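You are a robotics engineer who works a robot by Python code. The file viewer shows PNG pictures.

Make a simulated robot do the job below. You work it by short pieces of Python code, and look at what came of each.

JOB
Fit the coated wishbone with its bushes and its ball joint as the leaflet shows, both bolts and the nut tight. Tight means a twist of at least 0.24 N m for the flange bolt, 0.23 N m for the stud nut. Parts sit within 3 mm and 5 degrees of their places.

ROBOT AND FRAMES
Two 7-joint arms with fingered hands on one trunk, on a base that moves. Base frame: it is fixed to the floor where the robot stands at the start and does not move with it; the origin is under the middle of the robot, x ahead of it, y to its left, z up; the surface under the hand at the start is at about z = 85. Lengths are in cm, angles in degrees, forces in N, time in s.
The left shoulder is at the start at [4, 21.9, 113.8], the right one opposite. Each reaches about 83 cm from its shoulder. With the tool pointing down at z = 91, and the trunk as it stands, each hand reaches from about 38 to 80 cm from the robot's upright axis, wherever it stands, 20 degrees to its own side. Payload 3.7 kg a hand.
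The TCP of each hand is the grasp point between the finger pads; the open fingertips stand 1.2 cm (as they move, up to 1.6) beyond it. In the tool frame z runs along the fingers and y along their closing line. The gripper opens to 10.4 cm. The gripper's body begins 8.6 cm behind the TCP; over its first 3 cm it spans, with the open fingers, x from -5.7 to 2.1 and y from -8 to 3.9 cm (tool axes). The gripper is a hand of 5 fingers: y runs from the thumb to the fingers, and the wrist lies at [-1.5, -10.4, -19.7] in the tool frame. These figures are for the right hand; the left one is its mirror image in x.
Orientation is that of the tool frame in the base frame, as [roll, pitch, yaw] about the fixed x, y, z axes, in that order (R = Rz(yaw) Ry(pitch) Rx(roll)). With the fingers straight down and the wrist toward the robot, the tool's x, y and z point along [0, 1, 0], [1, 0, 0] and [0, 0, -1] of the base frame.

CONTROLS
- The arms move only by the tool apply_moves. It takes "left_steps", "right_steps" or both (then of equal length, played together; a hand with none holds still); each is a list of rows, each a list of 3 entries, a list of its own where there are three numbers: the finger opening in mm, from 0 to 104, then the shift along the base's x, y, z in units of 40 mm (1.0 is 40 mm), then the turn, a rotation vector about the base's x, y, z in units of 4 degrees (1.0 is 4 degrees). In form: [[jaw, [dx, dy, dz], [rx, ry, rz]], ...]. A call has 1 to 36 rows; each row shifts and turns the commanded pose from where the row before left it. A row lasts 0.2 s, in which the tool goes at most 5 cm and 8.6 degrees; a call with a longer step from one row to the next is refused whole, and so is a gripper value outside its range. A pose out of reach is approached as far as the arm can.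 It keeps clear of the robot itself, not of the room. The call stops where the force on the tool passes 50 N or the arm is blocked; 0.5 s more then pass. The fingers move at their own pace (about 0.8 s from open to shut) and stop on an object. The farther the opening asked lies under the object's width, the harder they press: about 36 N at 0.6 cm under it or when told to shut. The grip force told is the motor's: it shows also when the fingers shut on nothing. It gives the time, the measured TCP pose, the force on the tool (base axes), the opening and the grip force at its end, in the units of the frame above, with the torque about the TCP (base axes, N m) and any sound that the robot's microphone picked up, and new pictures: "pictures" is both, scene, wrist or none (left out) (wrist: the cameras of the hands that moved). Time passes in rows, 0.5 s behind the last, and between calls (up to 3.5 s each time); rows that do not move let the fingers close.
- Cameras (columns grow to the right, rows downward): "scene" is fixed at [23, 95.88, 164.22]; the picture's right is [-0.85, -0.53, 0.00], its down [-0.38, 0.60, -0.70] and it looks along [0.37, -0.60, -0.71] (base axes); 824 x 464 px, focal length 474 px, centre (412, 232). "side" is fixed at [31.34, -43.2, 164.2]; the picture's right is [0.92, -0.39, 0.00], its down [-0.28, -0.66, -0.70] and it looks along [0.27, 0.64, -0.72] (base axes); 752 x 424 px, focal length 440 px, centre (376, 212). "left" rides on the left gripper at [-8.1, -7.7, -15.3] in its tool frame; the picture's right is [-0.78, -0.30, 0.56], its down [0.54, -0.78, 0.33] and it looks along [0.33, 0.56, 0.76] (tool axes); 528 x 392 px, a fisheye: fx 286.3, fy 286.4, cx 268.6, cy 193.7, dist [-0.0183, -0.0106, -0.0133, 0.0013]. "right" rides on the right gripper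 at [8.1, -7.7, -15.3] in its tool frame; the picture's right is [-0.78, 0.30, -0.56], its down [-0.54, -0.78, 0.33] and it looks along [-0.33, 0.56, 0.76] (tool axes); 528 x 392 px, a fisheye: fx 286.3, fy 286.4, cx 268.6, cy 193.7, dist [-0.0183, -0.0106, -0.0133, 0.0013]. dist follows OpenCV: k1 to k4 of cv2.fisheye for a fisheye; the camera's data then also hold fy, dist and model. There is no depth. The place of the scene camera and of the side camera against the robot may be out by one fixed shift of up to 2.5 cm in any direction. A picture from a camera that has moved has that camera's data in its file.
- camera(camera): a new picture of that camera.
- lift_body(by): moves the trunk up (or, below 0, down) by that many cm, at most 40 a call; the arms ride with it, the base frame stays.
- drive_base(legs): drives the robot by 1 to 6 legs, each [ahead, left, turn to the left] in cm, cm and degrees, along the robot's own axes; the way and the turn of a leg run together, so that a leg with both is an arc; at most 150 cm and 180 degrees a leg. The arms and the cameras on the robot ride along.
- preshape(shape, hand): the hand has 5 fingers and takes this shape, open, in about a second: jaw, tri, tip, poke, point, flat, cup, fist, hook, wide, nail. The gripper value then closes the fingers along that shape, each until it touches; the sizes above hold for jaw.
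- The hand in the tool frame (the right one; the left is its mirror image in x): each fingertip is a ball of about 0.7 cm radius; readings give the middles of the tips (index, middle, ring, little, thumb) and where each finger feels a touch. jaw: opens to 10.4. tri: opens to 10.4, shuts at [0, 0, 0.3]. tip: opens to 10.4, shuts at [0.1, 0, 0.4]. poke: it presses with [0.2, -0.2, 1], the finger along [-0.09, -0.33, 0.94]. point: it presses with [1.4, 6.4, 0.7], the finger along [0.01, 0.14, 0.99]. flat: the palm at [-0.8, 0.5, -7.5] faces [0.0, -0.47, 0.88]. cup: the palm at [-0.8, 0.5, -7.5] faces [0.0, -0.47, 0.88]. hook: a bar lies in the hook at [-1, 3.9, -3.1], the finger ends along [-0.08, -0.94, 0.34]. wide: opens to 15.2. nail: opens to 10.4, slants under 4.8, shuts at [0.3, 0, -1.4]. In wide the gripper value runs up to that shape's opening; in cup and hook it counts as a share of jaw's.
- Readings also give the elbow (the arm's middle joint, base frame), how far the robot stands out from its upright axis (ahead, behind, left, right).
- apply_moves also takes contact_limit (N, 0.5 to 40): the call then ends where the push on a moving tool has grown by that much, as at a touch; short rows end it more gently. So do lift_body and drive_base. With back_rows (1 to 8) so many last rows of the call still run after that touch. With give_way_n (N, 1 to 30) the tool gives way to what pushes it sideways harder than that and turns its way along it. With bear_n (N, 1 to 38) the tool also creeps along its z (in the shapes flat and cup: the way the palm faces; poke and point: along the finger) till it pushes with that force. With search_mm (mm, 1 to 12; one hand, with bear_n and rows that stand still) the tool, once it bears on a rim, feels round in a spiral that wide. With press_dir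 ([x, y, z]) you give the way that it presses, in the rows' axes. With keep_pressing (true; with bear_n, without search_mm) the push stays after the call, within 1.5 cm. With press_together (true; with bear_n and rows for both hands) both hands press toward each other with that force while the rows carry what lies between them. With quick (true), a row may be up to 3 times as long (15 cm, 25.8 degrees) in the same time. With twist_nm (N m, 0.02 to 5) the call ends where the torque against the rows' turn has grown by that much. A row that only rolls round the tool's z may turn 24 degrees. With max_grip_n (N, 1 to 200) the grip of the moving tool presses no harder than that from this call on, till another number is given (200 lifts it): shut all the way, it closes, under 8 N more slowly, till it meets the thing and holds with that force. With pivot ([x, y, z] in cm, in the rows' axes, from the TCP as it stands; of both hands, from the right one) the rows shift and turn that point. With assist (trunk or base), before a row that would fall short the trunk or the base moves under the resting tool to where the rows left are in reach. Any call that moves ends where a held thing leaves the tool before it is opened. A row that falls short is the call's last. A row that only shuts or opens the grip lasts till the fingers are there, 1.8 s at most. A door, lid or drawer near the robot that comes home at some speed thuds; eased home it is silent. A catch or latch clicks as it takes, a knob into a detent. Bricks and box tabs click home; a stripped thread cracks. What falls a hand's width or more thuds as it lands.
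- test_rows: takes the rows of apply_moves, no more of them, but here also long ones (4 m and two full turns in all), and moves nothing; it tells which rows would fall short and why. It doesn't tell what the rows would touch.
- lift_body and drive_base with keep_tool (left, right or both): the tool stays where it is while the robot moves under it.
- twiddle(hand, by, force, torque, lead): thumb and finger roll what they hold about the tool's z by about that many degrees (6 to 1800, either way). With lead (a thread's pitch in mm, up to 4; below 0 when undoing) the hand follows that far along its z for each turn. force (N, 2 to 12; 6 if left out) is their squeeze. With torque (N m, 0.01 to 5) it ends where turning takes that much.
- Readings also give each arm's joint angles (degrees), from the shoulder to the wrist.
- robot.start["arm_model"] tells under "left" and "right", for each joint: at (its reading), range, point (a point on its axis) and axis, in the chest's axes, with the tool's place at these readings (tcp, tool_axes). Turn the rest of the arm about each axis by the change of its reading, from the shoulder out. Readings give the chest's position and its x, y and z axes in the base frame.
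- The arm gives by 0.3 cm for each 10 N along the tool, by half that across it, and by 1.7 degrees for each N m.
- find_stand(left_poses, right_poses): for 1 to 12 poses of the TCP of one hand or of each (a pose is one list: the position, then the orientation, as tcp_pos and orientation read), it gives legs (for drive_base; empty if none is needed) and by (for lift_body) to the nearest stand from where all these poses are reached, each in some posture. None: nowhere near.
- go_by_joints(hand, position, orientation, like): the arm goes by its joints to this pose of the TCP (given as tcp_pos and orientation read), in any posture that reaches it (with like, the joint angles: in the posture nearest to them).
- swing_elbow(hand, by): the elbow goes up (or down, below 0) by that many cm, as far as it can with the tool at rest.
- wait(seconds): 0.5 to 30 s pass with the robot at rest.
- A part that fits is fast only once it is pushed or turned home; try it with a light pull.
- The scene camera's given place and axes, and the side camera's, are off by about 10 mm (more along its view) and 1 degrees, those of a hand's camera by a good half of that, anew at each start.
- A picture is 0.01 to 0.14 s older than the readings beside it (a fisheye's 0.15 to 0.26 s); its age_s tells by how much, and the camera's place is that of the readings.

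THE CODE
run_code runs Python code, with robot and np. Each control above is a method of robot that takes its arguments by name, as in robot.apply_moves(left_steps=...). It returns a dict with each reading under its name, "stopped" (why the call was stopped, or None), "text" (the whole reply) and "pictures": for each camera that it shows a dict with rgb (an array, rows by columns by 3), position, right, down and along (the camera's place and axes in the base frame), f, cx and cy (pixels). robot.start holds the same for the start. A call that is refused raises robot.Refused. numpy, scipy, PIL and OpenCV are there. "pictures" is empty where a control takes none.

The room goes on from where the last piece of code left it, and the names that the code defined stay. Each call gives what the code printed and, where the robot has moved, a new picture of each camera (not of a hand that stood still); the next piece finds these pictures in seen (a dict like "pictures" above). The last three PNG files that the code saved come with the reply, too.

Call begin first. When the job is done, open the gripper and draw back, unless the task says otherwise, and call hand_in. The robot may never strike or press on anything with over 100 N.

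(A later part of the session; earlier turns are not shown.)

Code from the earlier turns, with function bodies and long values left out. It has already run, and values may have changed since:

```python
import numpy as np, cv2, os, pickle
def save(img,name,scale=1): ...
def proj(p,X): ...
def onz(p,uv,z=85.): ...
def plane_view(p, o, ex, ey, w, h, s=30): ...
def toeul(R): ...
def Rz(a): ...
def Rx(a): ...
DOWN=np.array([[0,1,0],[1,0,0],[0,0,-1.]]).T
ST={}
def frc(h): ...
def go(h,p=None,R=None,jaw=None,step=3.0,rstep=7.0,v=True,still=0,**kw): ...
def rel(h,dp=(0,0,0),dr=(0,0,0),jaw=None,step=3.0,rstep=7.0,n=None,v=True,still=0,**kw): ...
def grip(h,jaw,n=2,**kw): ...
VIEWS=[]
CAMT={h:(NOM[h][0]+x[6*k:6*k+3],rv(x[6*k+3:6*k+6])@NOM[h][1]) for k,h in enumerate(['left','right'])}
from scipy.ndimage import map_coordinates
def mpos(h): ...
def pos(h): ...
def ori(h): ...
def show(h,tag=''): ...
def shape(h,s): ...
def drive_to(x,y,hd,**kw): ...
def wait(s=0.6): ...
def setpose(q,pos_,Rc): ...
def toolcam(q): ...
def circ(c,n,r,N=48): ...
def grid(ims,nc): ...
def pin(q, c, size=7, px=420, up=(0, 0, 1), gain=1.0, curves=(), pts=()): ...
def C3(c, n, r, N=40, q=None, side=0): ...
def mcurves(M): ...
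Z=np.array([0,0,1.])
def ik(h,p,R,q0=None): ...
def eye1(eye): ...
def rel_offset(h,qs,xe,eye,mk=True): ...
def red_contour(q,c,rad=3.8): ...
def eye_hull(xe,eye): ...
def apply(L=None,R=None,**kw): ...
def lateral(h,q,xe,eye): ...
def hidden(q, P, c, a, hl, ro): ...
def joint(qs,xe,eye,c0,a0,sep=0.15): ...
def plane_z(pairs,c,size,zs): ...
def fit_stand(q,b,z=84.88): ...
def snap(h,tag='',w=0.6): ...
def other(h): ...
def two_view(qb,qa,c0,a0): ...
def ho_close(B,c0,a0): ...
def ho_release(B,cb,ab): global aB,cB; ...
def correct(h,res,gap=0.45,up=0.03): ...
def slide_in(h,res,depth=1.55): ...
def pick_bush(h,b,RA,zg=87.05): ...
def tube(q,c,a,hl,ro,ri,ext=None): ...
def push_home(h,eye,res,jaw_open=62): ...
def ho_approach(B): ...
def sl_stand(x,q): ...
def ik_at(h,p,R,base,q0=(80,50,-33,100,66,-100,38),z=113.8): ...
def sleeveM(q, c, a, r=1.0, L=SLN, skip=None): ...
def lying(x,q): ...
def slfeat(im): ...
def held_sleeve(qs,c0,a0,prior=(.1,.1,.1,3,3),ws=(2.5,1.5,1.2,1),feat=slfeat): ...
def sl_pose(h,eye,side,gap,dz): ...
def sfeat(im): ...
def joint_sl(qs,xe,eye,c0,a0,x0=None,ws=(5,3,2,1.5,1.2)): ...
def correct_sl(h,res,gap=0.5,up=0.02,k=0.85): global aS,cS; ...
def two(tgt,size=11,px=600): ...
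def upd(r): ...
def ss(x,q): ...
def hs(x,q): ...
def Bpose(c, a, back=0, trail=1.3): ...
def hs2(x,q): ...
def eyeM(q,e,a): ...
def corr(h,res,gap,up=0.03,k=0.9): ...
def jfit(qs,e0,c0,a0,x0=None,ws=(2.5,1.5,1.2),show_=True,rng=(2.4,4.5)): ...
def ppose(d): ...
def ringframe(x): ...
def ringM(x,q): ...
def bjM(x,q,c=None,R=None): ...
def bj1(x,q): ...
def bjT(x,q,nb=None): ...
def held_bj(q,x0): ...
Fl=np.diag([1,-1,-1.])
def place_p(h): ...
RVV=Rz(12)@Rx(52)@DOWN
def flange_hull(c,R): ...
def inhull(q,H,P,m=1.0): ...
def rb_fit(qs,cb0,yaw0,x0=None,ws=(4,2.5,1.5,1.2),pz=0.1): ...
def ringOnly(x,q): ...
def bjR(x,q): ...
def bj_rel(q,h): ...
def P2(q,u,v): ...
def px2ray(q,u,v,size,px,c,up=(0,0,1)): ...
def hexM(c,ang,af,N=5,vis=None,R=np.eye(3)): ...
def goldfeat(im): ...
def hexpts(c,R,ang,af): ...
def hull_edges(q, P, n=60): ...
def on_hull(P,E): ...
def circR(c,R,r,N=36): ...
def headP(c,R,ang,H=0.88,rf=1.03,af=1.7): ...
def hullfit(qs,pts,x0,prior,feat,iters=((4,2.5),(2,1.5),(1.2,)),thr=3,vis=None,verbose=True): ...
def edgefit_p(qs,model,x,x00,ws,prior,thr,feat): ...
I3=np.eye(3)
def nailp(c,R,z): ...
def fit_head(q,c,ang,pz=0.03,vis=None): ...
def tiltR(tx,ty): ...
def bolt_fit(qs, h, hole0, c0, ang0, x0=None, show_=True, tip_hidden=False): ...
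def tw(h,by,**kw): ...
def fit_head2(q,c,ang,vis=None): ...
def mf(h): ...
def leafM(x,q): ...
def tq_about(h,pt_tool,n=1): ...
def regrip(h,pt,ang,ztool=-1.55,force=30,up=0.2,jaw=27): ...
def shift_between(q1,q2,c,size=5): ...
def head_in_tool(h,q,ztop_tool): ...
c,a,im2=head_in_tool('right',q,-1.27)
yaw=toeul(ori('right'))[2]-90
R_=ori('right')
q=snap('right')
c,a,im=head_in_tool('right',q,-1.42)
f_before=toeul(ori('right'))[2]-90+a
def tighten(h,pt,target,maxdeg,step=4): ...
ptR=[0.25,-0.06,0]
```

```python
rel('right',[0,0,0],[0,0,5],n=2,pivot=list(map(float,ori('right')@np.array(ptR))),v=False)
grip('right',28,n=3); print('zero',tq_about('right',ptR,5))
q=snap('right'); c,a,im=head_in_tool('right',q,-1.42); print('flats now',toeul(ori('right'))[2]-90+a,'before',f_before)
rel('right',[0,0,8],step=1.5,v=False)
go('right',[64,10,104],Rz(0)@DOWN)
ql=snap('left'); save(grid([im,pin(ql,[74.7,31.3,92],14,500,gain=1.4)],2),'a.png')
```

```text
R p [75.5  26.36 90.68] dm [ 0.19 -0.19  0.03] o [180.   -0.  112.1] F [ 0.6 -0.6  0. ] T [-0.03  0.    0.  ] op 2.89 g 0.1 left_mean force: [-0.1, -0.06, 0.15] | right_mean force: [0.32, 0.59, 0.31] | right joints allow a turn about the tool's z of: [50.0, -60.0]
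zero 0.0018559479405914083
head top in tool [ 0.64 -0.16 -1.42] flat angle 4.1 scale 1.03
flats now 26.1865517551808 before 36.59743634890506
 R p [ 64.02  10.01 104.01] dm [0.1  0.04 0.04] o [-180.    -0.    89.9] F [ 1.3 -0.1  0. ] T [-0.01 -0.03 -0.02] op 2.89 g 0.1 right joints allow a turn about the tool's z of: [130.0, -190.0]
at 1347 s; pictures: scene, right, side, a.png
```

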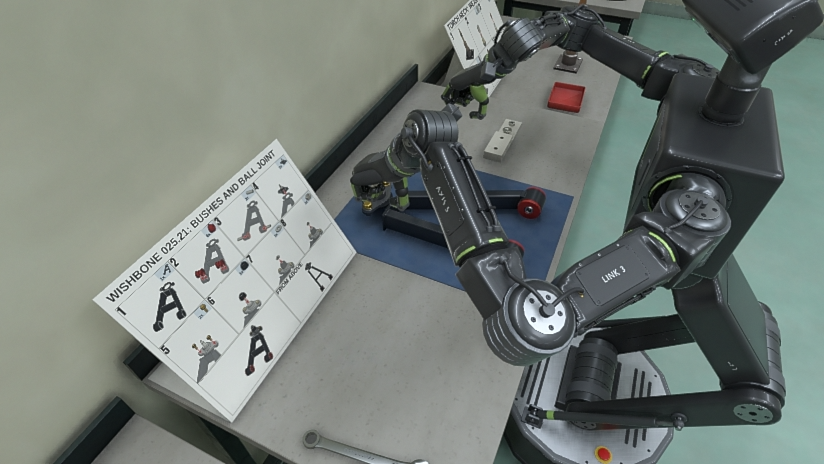

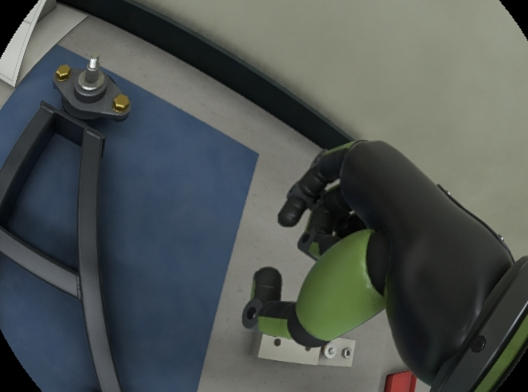

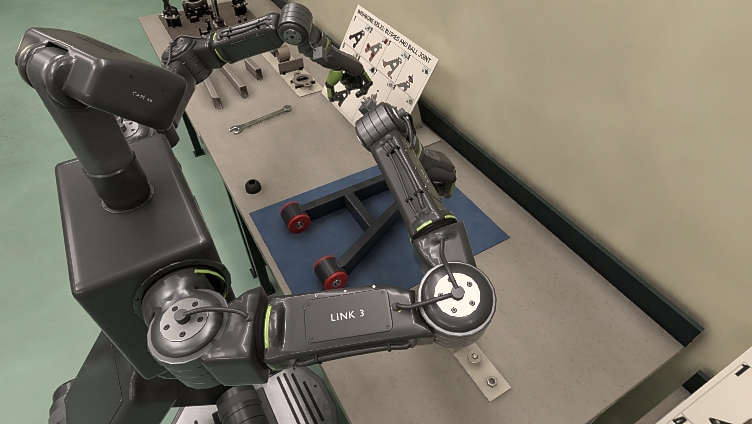

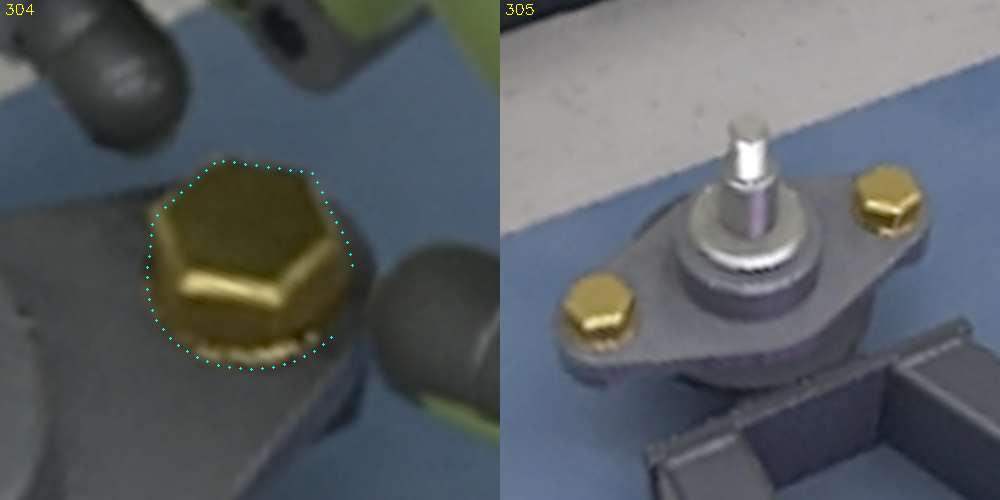

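```python
BT=np.array([34.3,48,86.5])
save(grid([pin(VIEWS[i],BT,8,400,gain=1.8) for i in (171,173,174,175,176,178,180,200)],4),'a.png')
# leaflet, from the view that faces it
q=VIEWS[176]
o=np.array([66.3,83.6,85]); br=np.array([71.37,44.9,85]); ex=(br-o)/np.linalg.norm(br-o); up=np.array([13.6,1.8,28]); up=up/np.linalg.norm(up)
ims=[plane_view(VIEWS[i],o+up*31,ex,-up,41,31,s=22) for i in (176,305)]
save(grid(ims,2),'b.png')
```

```text
at 1347 s; pictures: a.png, b.png
```

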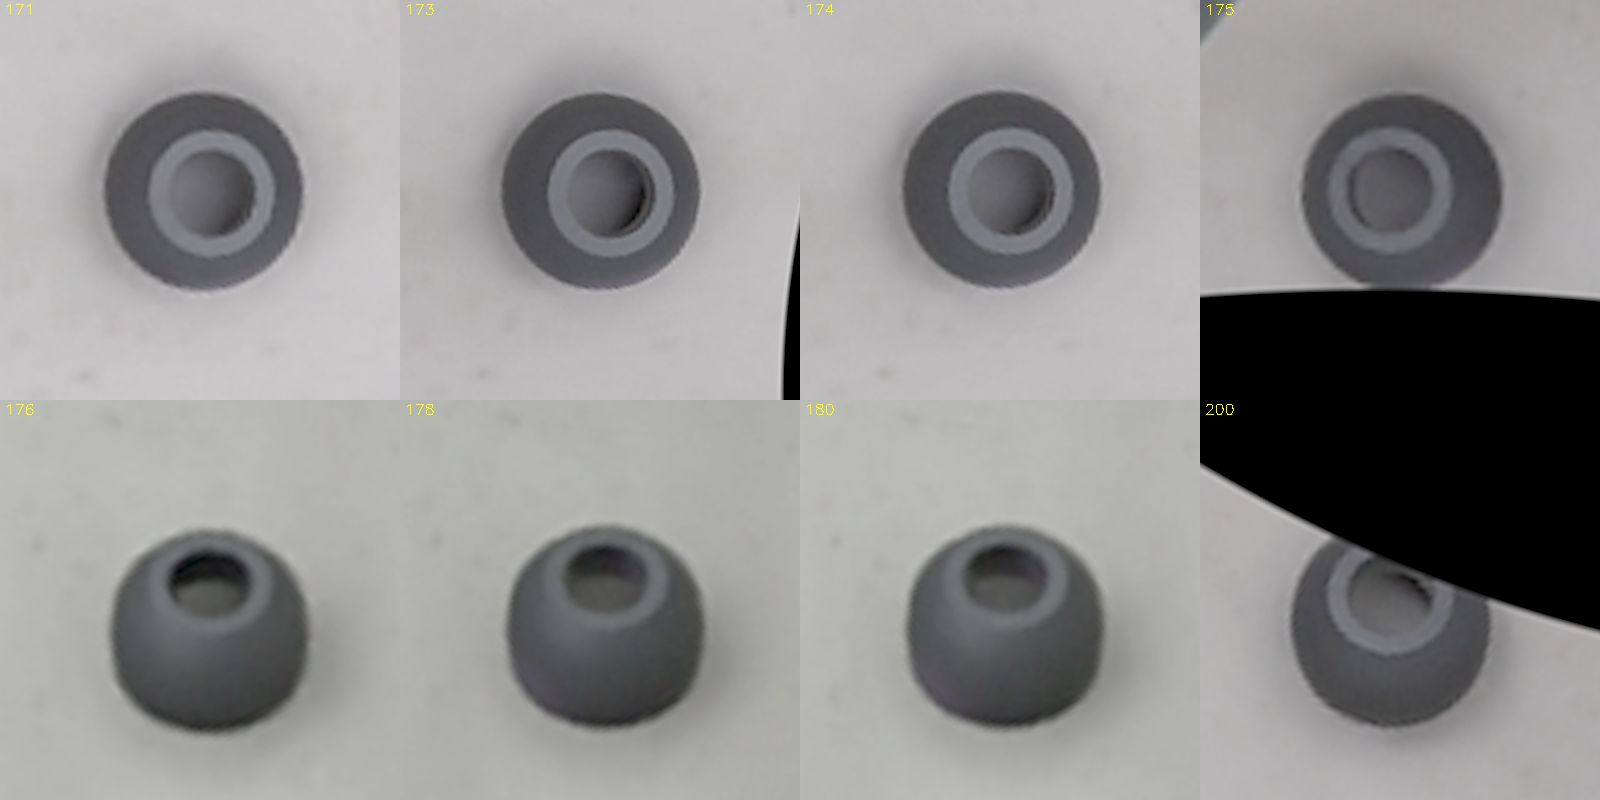

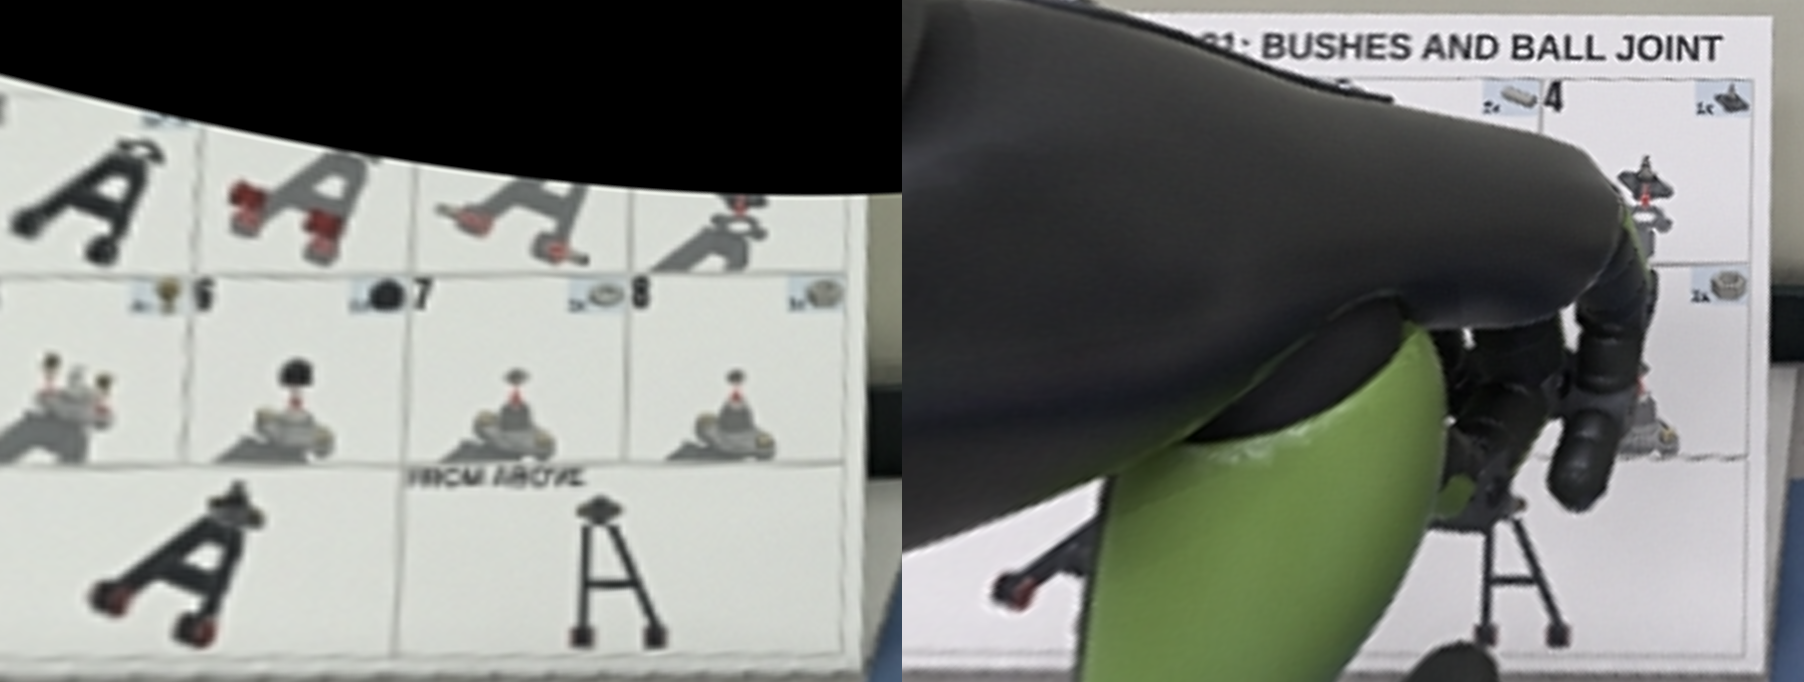

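```python
def bootP(c,R,p):
    H,r0,r1,r2,r3,rt=p; n=R[:,2]
    return np.vstack([circR(c+n*H*t,R,r) for t,r in((0,r0),(0.25,r1),(0.5,r2),(0.75,r3),(1,rt))])
grey=lambda im: im.astype(np.float32).mean(2)
idx=(171,173,176,178,180); qs=[VIEWS[i] for i in idx]
x=np.r_[34.4,48,2.4,2.0,1.98,1.85,1.6,1.15,0.82,np.zeros(10)]; x00=x.copy()
def cen(x,q): k=idx.index(q['i']); return np.array([x[0]+x[9+2*k],x[1]+x[10+2*k],84.88])
for ws in ((5,3),(2,1.5),(1.2,)):
    E={q['i']:hull_edges(q,bootP(cen(x,q),I3,x[2:8])) for q in qs}
    def m(x,q):
        c=cen(x,q); return [on_hull(bootP(c,I3,x[2:8]),E[q['i']])]+([C3(c+x[2]*Z,Z,x[7],30),C3(c+x[2]*Z,Z,x[8],30)] if ws[0]<3 else [])
    x=edgefit_p(qs,m,x,x00,ws,np.r_[1,1,.3,.2,.2,.2,.2,.1,.1,[0.1]*10],1.5,grey)
print(x); xbt=x.copy()
save(grid([pin(q,BT,6,320,gain=1.8,curves=mcurves(m(x,q))) for q in qs],5),'a.png')
for b in ((14,11,7.6),(5,18,7.6),(0,20,7.6),(-5,20,7.6)):
    print(b,[ik_at('left',np.array([34.4,48,86.3]),Rz(y)@DOWN,b) for y in (10,40)])
```

```text
[34.44 47.92  2.39  2.04  2.06  2.01  1.76  1.21  0.85  0.01 -0.07  0.01 -0.04  0.05 -0.02 -0.04  0.08 -0.04  0.09]
(14, 11, 7.6) [(array([  79.3,  115.9, -106. ,  143. ,   54.6,  -39.5,   40.7]), 3.02, array([ -0.71,  60.62, 115.6 ])), (array([  90.3,  100.8, -110.3,  143. ,   49.9,  -71.6,   81.4]), 5.33, array([  6.87,  63.78, 113.2 ]))]
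(5, 18, 7.6) [(array([ 64.3,  81.1, -84.1, 143. ,  40.4, -68.1,  73.5]), 1.76, array([  8.23,  71.69, 111.15])), (array([  61.1,   64. ,  -79.7,  143. ,   38.3, -103.9,  106.4]), 1.63, array([ 16.23,  69.35, 106.69]))]
(0, 20, 7.6) [(array([ 36.8,  65.9, -51.5, 140. ,  34.4, -82.9,  68.2]), 0.0, array([  6.91,  71.45, 103.18])), (array([  39. ,   51. ,  -53.2,  138.2,   26.1, -113. ,   91.8]), 0.0, array([12.16, 67.44, 98.22]))]
(-5, 20, 7.6) [(array([ 40.2,  58.3, -50.2, 130.2,  35.8, -83.7,  61.9]), 0.0, array([  5.14,  69.72, 101.05])), (array([  43.7,   46.5,  -53.7,  128.1,   26.4, -109.8,   87.4]), 0.0, array([ 9.84, 66.04, 98.14]))]
at 1347 s; pictures: a.png
```

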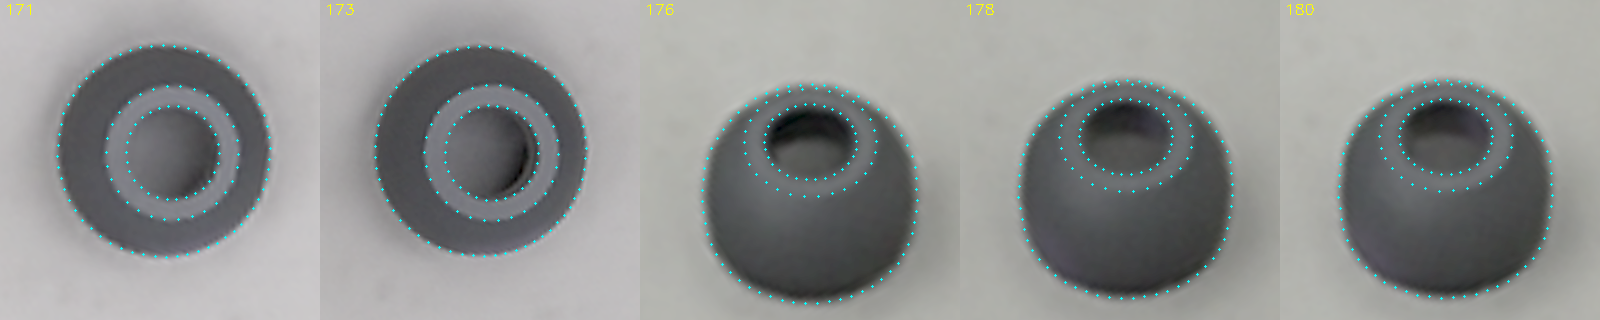

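```python
drive_to(-7,20,7.6)
shape('left','tri'); RK=Rz(8)@DOWN
go('left',[34.44,47.92,97],RK,jaw=58)
def fit_boot(q,c,vis=None):
    x,m=hullfit([q],lambda x,q:bootP(np.array([x[0],x[1],c[2]]),I3,xbt[2:8]),c[:2],(1,1),grey,vis=vis,thr=2,iters=((8,4),(2,1.5),(1.2,))); return x,m
q=snap('left'); cb=np.array([34.44,47.92,84.9]); x,m=fit_boot(q,cb); ims=[pin(q,BT,9,500,gain=1.6,curves=mcurves(m(x,q)))]
go('left',[x[0],x[1],91],RK,step=1.5)
q=snap('left'); x2,m=fit_boot(q,np.r_[x,84.9]); ims.append(pin(q,BT,9,500,gain=1.6,curves=mcurves(m(x2,q))))
save(grid(ims,2),'a.png'); print(ST['left_joint angles'],ST['left_elbow'])
```

```text
base [-6.45, 20.07, 7.8] None 
left tri 9.39 [[-0.8, 5.59, 0.44], [0.93, 5.31, 0.43], [2.48, -0.66, -5.65], [3.6, -0.82, -6.16], [-0.08, -5.79, 0.23]] None
 L p [34.51 47.85 97.  ] dm [ 0.06 -0.07 -0.01] o [179.9  -0.1  98. ] F [ 0.6 -0.6 -0.6] T [-0.01 -0.02 -0.02] op 5.72 g 0.0 left joints allow a turn about the tool's z of: [220.0, -110.0]
hullfit [34.47 48.  ]
 L p [34.45 48.   90.94] dm [-0.04 -0.   -0.13] o [180.  -0.  98.] F [ 1.5  0.5 -0.7] T [0. 0. 0.] op 5.74 g 0.0 left joints allow a turn about the tool's z of: [220.0, -110.0]
hullfit [34.56 48.01]
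[79.0, 62.8, -82.4, 128.9, 50.2, -77.0, 69.3] [6.42, 71.7, 110.33]
at 1354 s; pictures: scene, right, left, side, a.png
```

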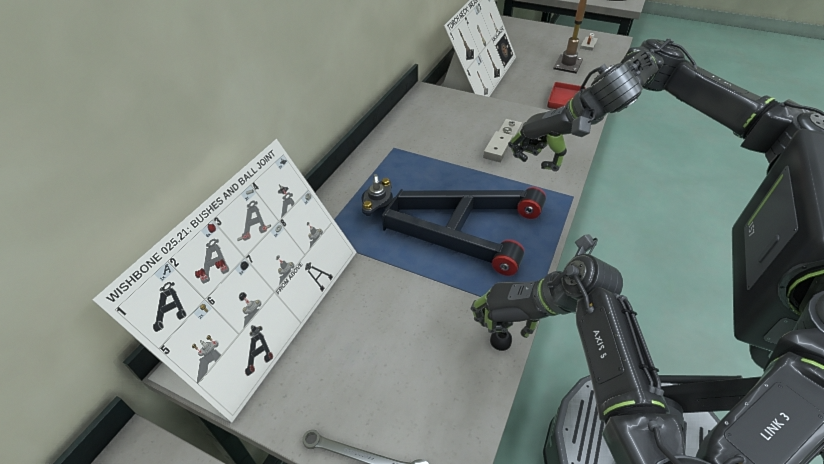

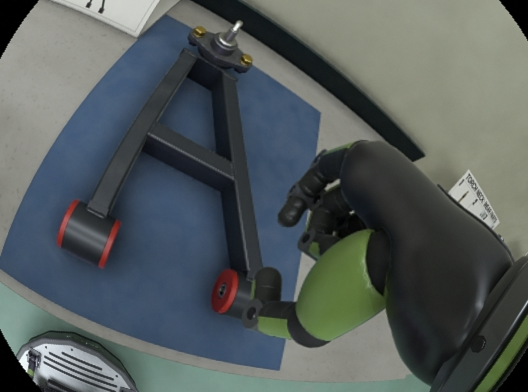

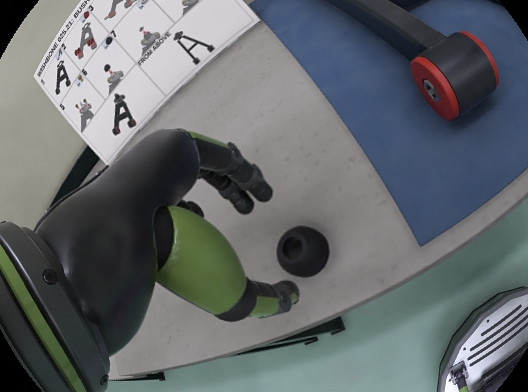

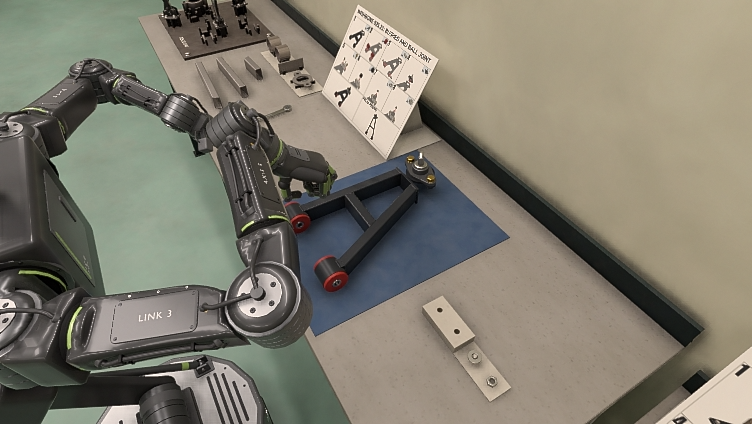

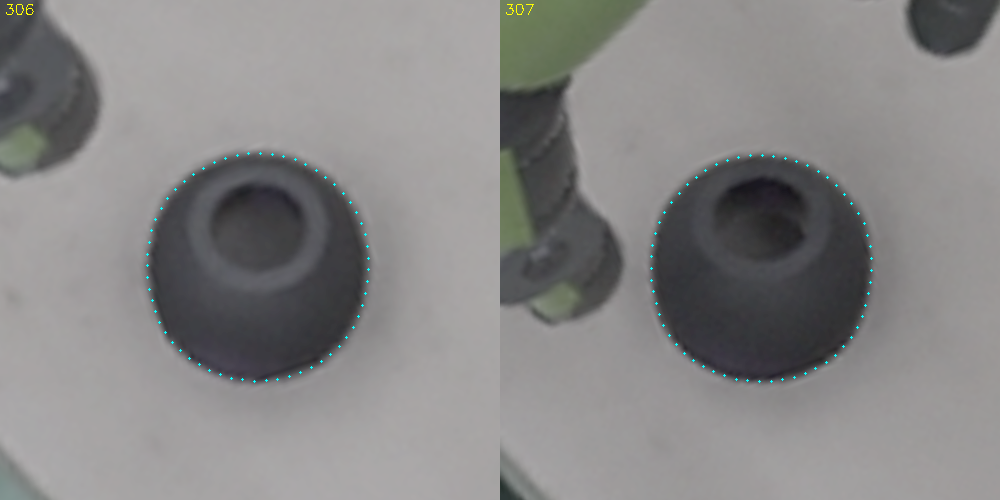

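```python
pg=np.array([x2[0],x2[1],87.2])+RK[:,1]*0.12
go('left',pg,RK,jaw=54,step=1,contact_limit=3)
r=rel('left',[0,0,-1.3],n=10,contact_limit=2.2,still=1)
rel('left',[0,0,0.1],n=1,v=False)
grip('left',0,n=4,max_grip_n=5); print(ST['left_fingertips'])
q=snap('left'); ims=[pin(toolcam(q),[0,0,0],8,500,up=(0,0,-1),gain=1.7)]
rel('left',[0,0,1.0],n=3,still=3)
q=snap('left'); ims.append(pin(toolcam(q),[0,0,0],8,500,up=(0,0,-1),gain=1.7))
wait(2); show('left'); q=snap('left'); ims.append(pin(toolcam(q),[0,0,0],8,500,up=(0,0,-1),gain=1.7))
save(grid(ims,3),'a.png')
```

```text
L p [34.69 48.04 87.26] dm [0.02 0.01 0.17] o [180.  -0.  98.] F [ 0.1 -0.6  0.6] T [-0.03  0.01  0.  ] op 5.32 g 0.0 left joints allow a turn about the tool's z of: [220.0, -100.0]
 L p [34.69 48.04 86.2 ] dm [0.05 0.08 0.  ] o [180.  -0.  98.] F [-0.4 -0.3  1.3] T [ 0.01 -0.01  0.01] op 5.39 g 0.0 left_touch: [-, -, -, -, [-0.37, -3.89, 1.2]] | left joints allow a turn about the tool's z of: [220.0, -100.0] | stopped in row 11 (left hand): the force on the tool changed by as much as was asked; the commanded pose now lies on the row's line, as far along as the tool got
 L p [34.66 48.04 86.31] dm [-0.04  0.03  0.09] o [180.   -0.1  98. ] F [ 0.8 -0.1  0.5] T [-0.01  0.   -0.02] op 3.22 g 5.1 left_mean force: [0.02, 0.11, 0.33] | left_touch: [[-0.81, 1.85, 0.52], [0.63, 1.72, 0.54], -, -, [-0.09, -2.11, 0.41]] | right_mean force: [-0.22, 0.08, 0.22] | left joints allow a turn about the tool's z of: [220.0, -100.0]
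[[-0.88, 2.31, 0.44], [0.91, 2.17, 0.39], [2.45, -0.71, -6.23], [3.63, -0.82, -6.67], [0.04, -2.7, 0.24]]
 L p [34.69 48.05 87.33] dm [0.11 0.04 0.06] o [179.9  -0.1  97.9] F [ 0.  -0.3 -0.3] T [-0.02 -0.01  0.  ] op 3.22 g 5.0 left_mean force: [-0.25, -0.16, -0.05] | left_touch: [[-0.82, 1.76, 0.46], [0.57, 1.69, 0.51], -, -, [-0.15, -2.08, 0.3]] | right_mean force: [0.05, -0.11, -0.04] | left joints allow a turn about the tool's z of: [230.0, -100.0]
 L p [34.69 48.05 87.33] dm [0.11 0.04 0.05] o [179.9  -0.1  97.9] F [-0.2 -0.7 -0.4] T [-0.01  0.    0.  ] op 3.22 g 5.5 left_mean force: [0.04, 0.08, -0.18] | left_touch: [[-0.74, 1.85, 0.53], [0.51, 1.67, 0.46], -, -, [-0.04, -2.09, 0.3]] | right_mean force: [-0.03, -0.05, 0.05]
at 1366 s; pictures: scene, left, side, a.png
```

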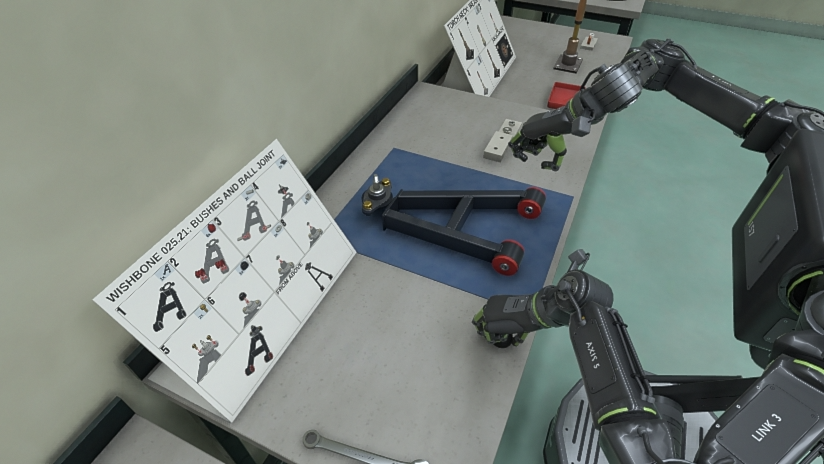

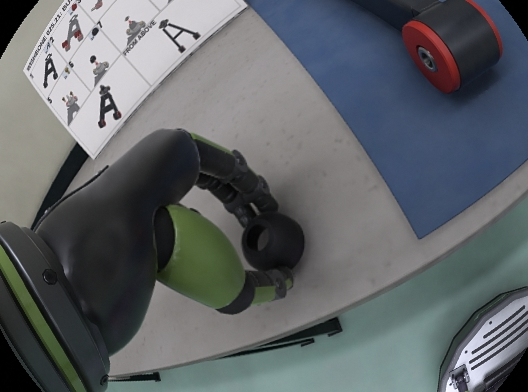

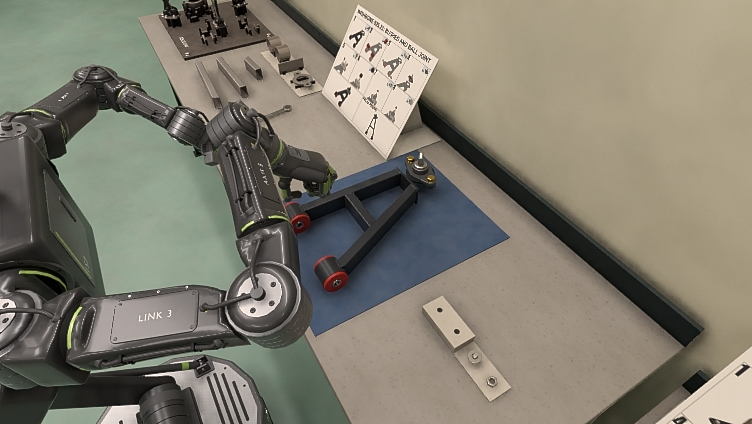

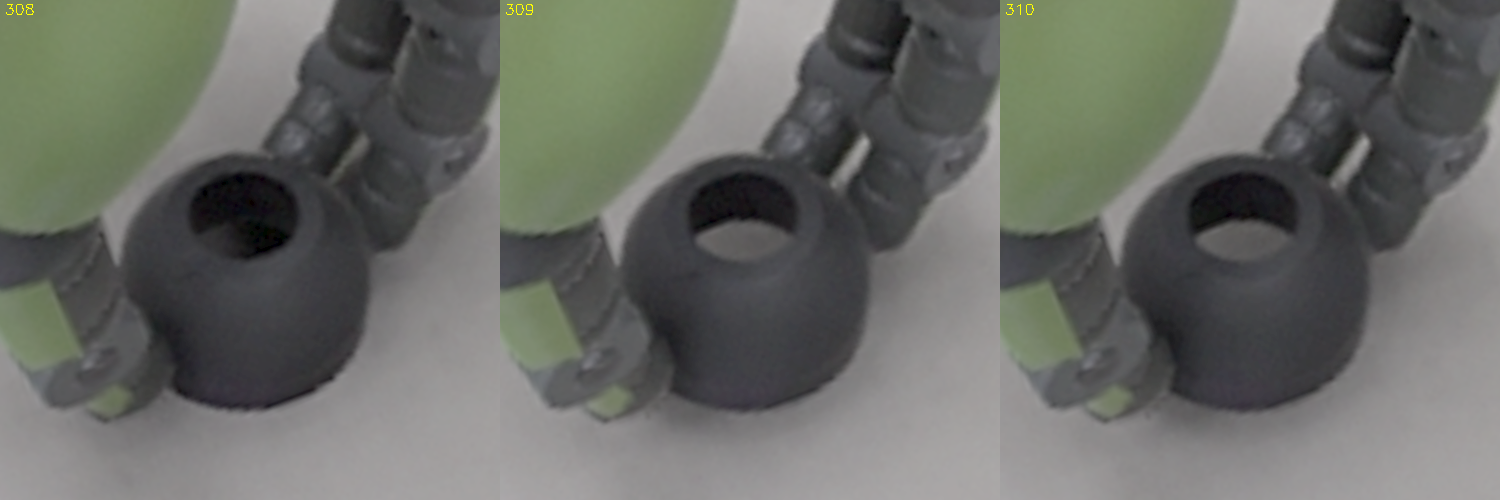

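```python
rel('left',[0,0,8],step=1.5,v=False)
go('left',[40,44,104],Rz(0)@DOWN,step=2)
go('right',[42,4,104],Rz(0)@DOWN,jaw=0,max_grip_n=3,v=False)
drive_to(12,20,7.6); show('left')
RI=Rz(0)@DOWN; STUD=np.array([74.7,31.3,97.0]); cBo=np.array([-0.05,-0.2,1.33])
go('left',STUD+[0,0,5]-RI@cBo,RI,step=2,max_grip_n=5)
pV=np.array([76,18.5,94.5]); print(ik('right',pV,RVV))
go('right',pV+[-2,-6,5],RVV); go('right',pV,RVV,step=2,contact_limit=4)
go('left',STUD+[0,0,1.2]-RI@cBo,RI,step=1,contact_limit=3)
ql=snap('left'); qr=snap('right')
save(grid([pin(q,STUD+[0,0,0],11,700,gain=1.6) for q in (ql,qr)],2),'a.png')
```

```text
L p [ 40.    43.99 104.01] dm [-0.01 -0.02  0.02] o [180.   0.  90.] F [ 0.4 -0.4  0. ] T [ 0.02 -0.01  0.  ] op 3.39 g 5.0 left_touch: [[-0.92, 1.79, 0.49], [0.69, 1.63, 0.41], -, -, [-0.05, -2.08, 0.42]] | left joints allow a turn about the tool's z of: [190.0, -150.0]
base [12.1, 20.32, 7.8] None left_touch: [[-0.88, 1.84, 0.52], [0.57, 1.83, 0.5], -, -, [-0.01, -1.98, 0.42]]
 L p [ 58.53  43.96 104.  ] dm [0. 0. 0.] o [-179.9   -0.1   89.9] F [-0.8  0.1 -0.6] T [ 0.    0.03 -0.04] op 3.32 g 5.2 left_touch: [[-0.88, 1.84, 0.52], [0.57, 1.83, 0.5], -, -, [-0.01, -1.98, 0.42]]
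 L p [ 74.89  31.31 103.3 ] dm [-0.   -0.04 -0.03] o [180.   -0.1  90. ] F [1.2 0.1 0.4] T [-0.01 -0.03  0.02] op 3.19 g 5.0 left_touch: [[-0.81, 1.82, 0.51], [0.54, 1.67, 0.43], -, -, [-0.09, -2.08, 0.39]] | left joints allow a turn about the tool's z of: [70.0, -60.0]
(array([ 58.6,  35.2, -50.9,  73.9,  88.7, -45.6,  31.7]), 0.0)
 R p [73.99 12.41 99.56] dm [-0.   -0.09  0.05] o [-179.9  -52.   101.9] F [-0.5 -0.2 -0.3] T [-0.01  0.    0.01] op 0.0 g 3.1 left_touch: [[-0.82, 1.81, 0.48], [0.59, 1.63, 0.43], -, -, [-0.06, -2.06, 0.42]] | right joints allow a turn about the tool's z of: [110.0, -80.0]
 R p [76.04 18.55 94.47] dm [ 0.07  0.09 -0.06] o [-179.9  -52.   101.9] F [0.1 0.8 0.8] T [ 0.01 -0.02  0.01] op 0.0 g 2.8 left_touch: [[-0.79, 1.83, 0.48], [0.73, 1.66, 0.52], -, -, [-0.07, -2.06, 0.39]] | right joints allow a turn about the tool's z of: [100.0, -60.0]
 L p [74.9  31.39 99.54] dm [0.01 0.09 0.01] o [-180.    -0.1   90. ] F [ 0.1  1.2 -0.1] T [-0.01  0.02  0.01] op 3.15 g 5.0 left_touch: [[-0.83, 1.8, 0.53], [0.69, 1.72, 0.54], -, -, [-0.04, -2.07, 0.42]] | left joints allow a turn about the tool's z of: [70.0, -70.0]
at 1386 s; pictures: scene, right, left, side, a.png
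```

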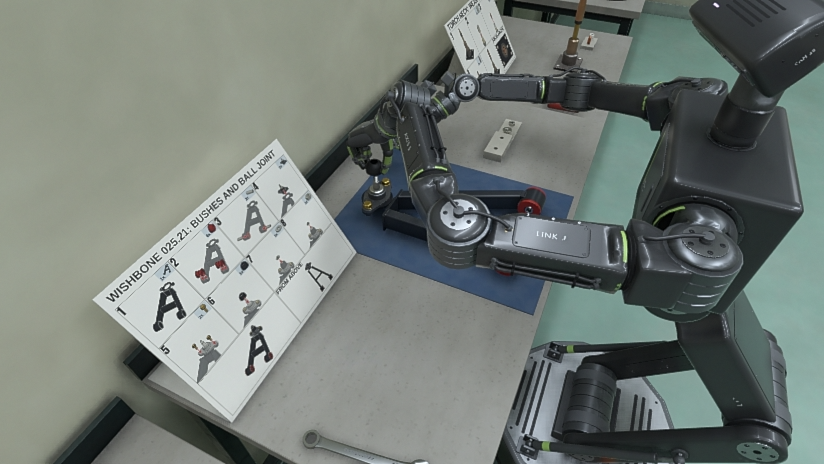

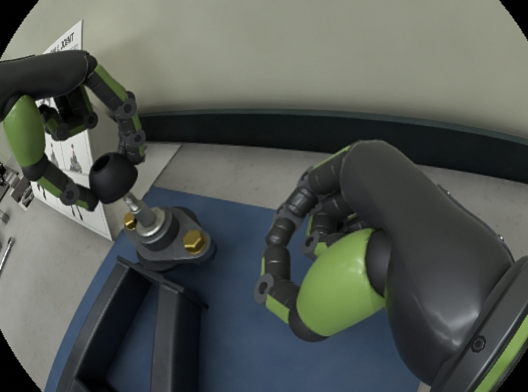

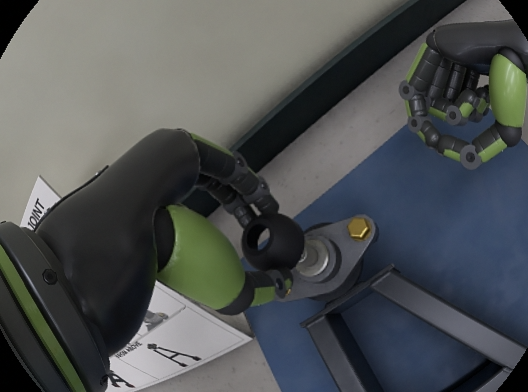

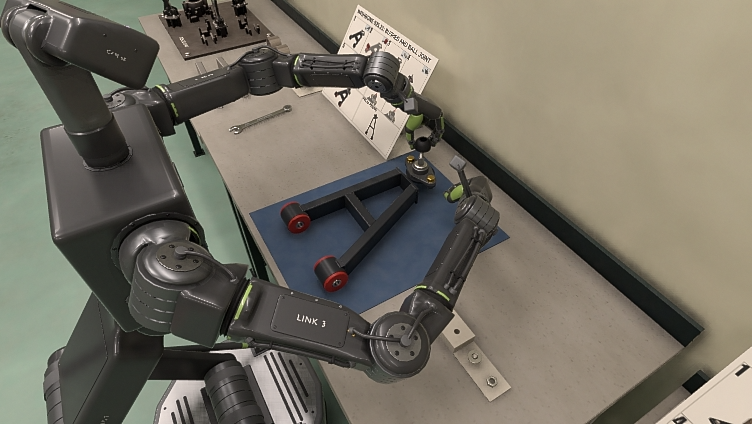

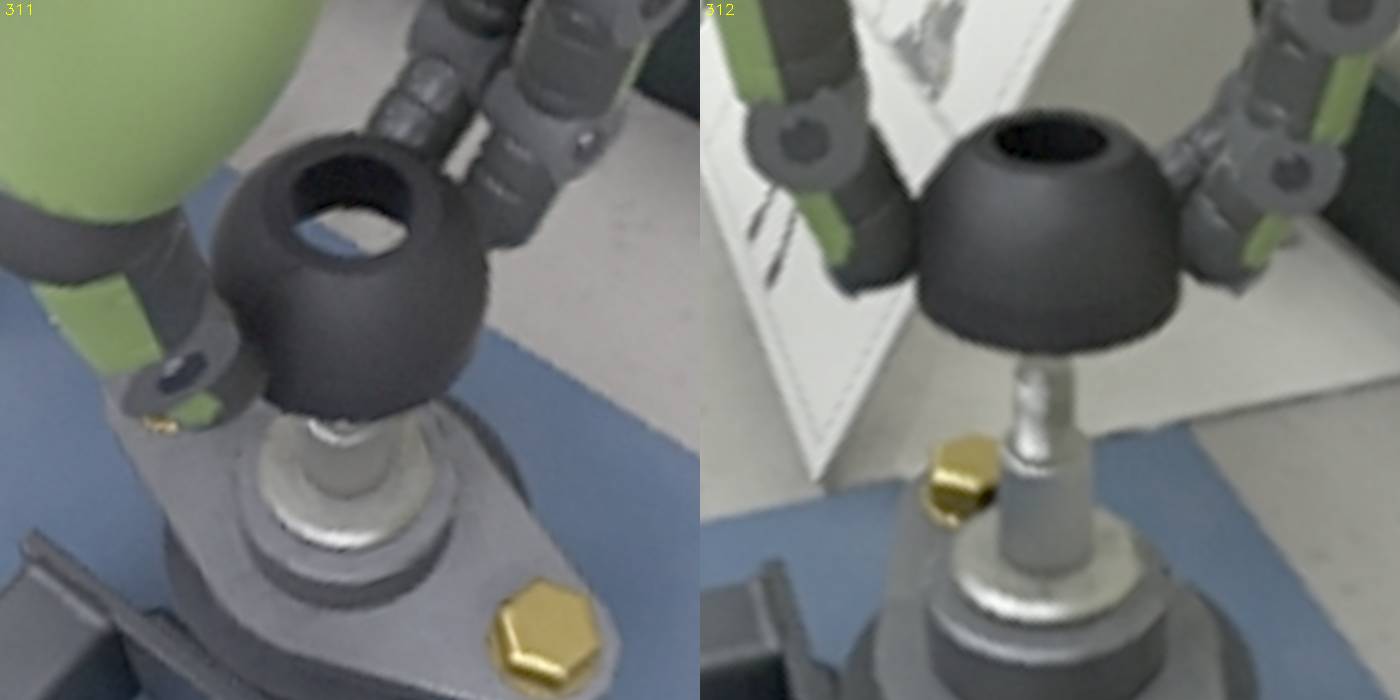

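```python
rel('left',[-0.06,0.07,0],n=1,v=False)
r=rel('left',[0,0,-4.3],n=16,contact_limit=2,still=1)
ql=snap('left'); qr=snap('right')
save(grid([pin(q,STUD+[0,0,-1.5],9,700,gain=1.6) for q in (ql,qr)],2),'a.png')
```

```text
L p [74.84 31.47 95.21] dm [ 0.    0.04 -0.04] o [-180.    -0.1   89.9] F [-0.1  0.9 -0.2] T [0.   0.01 0.  ] op 3.05 g 4.9 left_touch: [[-0.8, 1.79, 0.52], [0.83, 1.61, 0.56], -, -, [-0.14, -2.12, 0.44]] | left joints allow a turn about the tool's z of: [70.0, -70.0]
at 1392 s; pictures: scene, left, side, a.png
```

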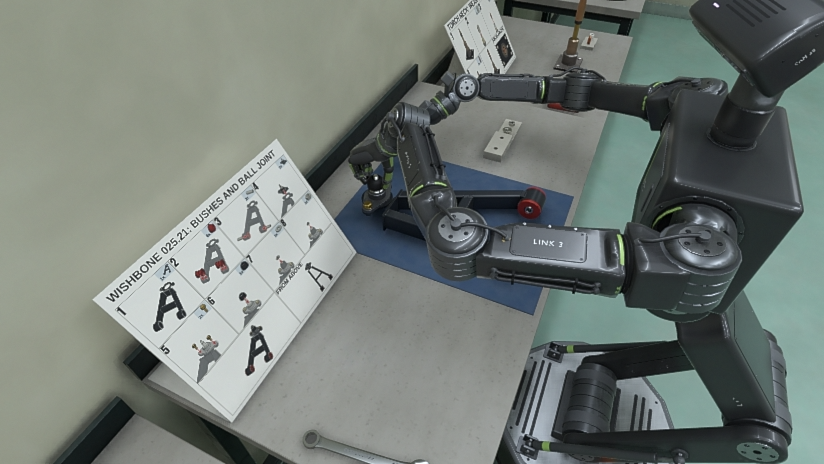

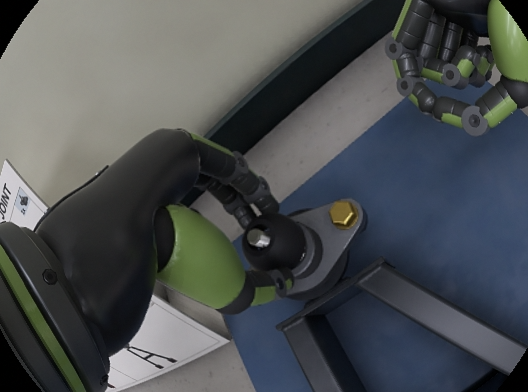

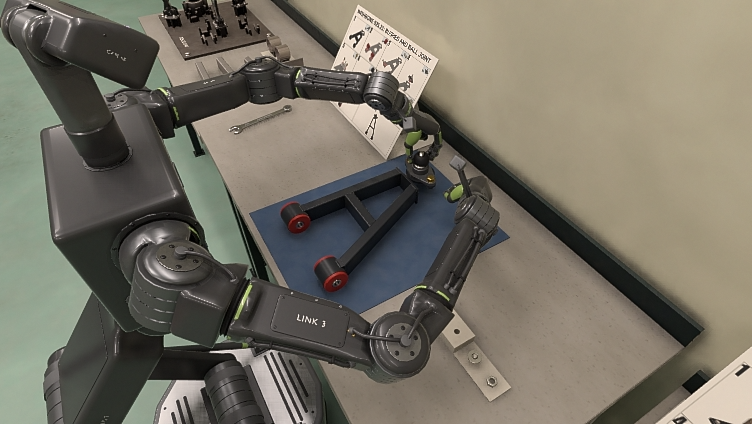

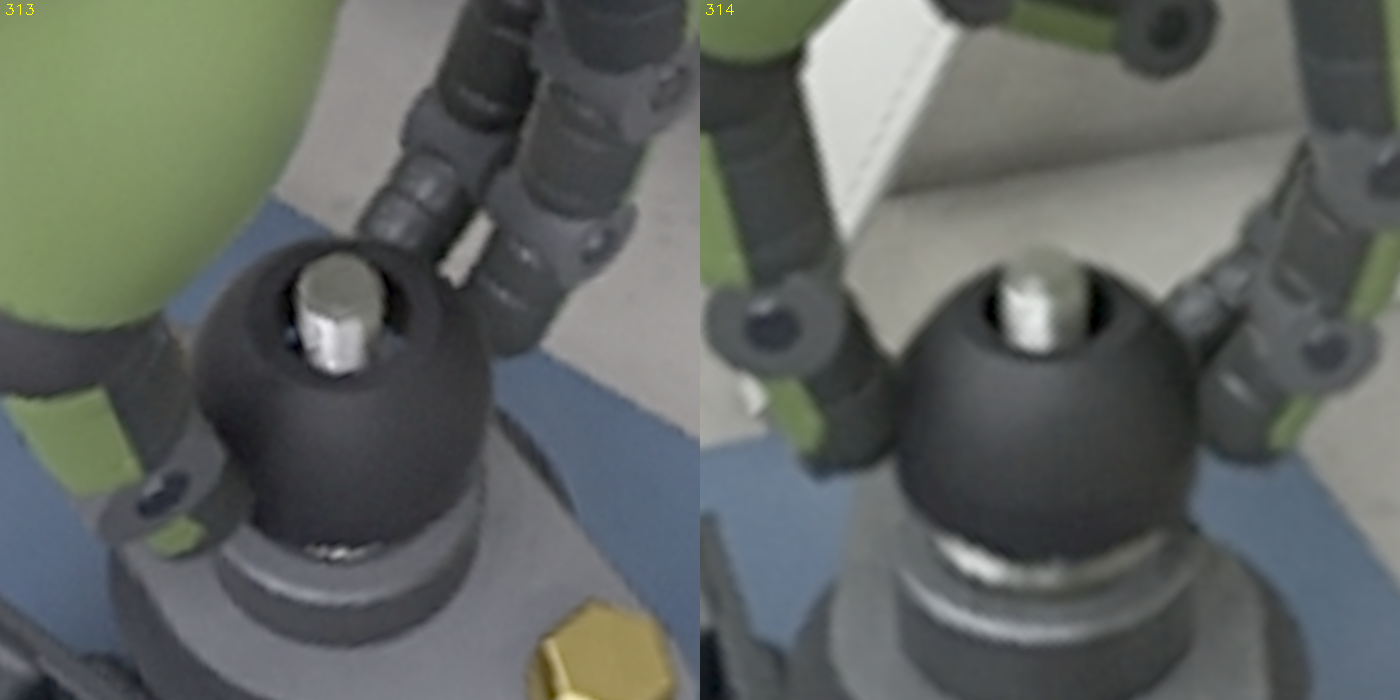

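```python
rel('left',[-0.07,0.03,0],n=1,v=False)
z0=pos('left')[2]
r=rel('left',[0,0,-1.6],n=12,contact_limit=3,still=1); print('sunk',z0-mpos('left')[2])
ql=snap('left'); qr=snap('right')
save(grid([pin(q,STUD+[0,0,-2.5],9,700,gain=1.6) for q in (ql,qr)],2),'a.png')
```

```text
L p [74.78 31.48 94.17] dm [ 0.03 -0.07  0.  ] o [-180.    -0.1   89.9] F [0.8 1.4 1.5] T [-0.03 -0.06  0.02] op 2.9 g 5.2 left_touch: [[-0.82, 1.79, 0.5], [0.43, 1.66, 1.11], -, -, [-0.07, -2.0, 0.34]] | left joints allow a turn about the tool's z of: [70.0, -70.0] | heard: snap | stopped in row 12 (left hand): the force on the tool changed by as much as was asked; the commanded pose now lies on the row's line, as far along as the tool got
sunk 1.0483333333333604
at 1396 s; pictures: scene, left, side, a.png
```

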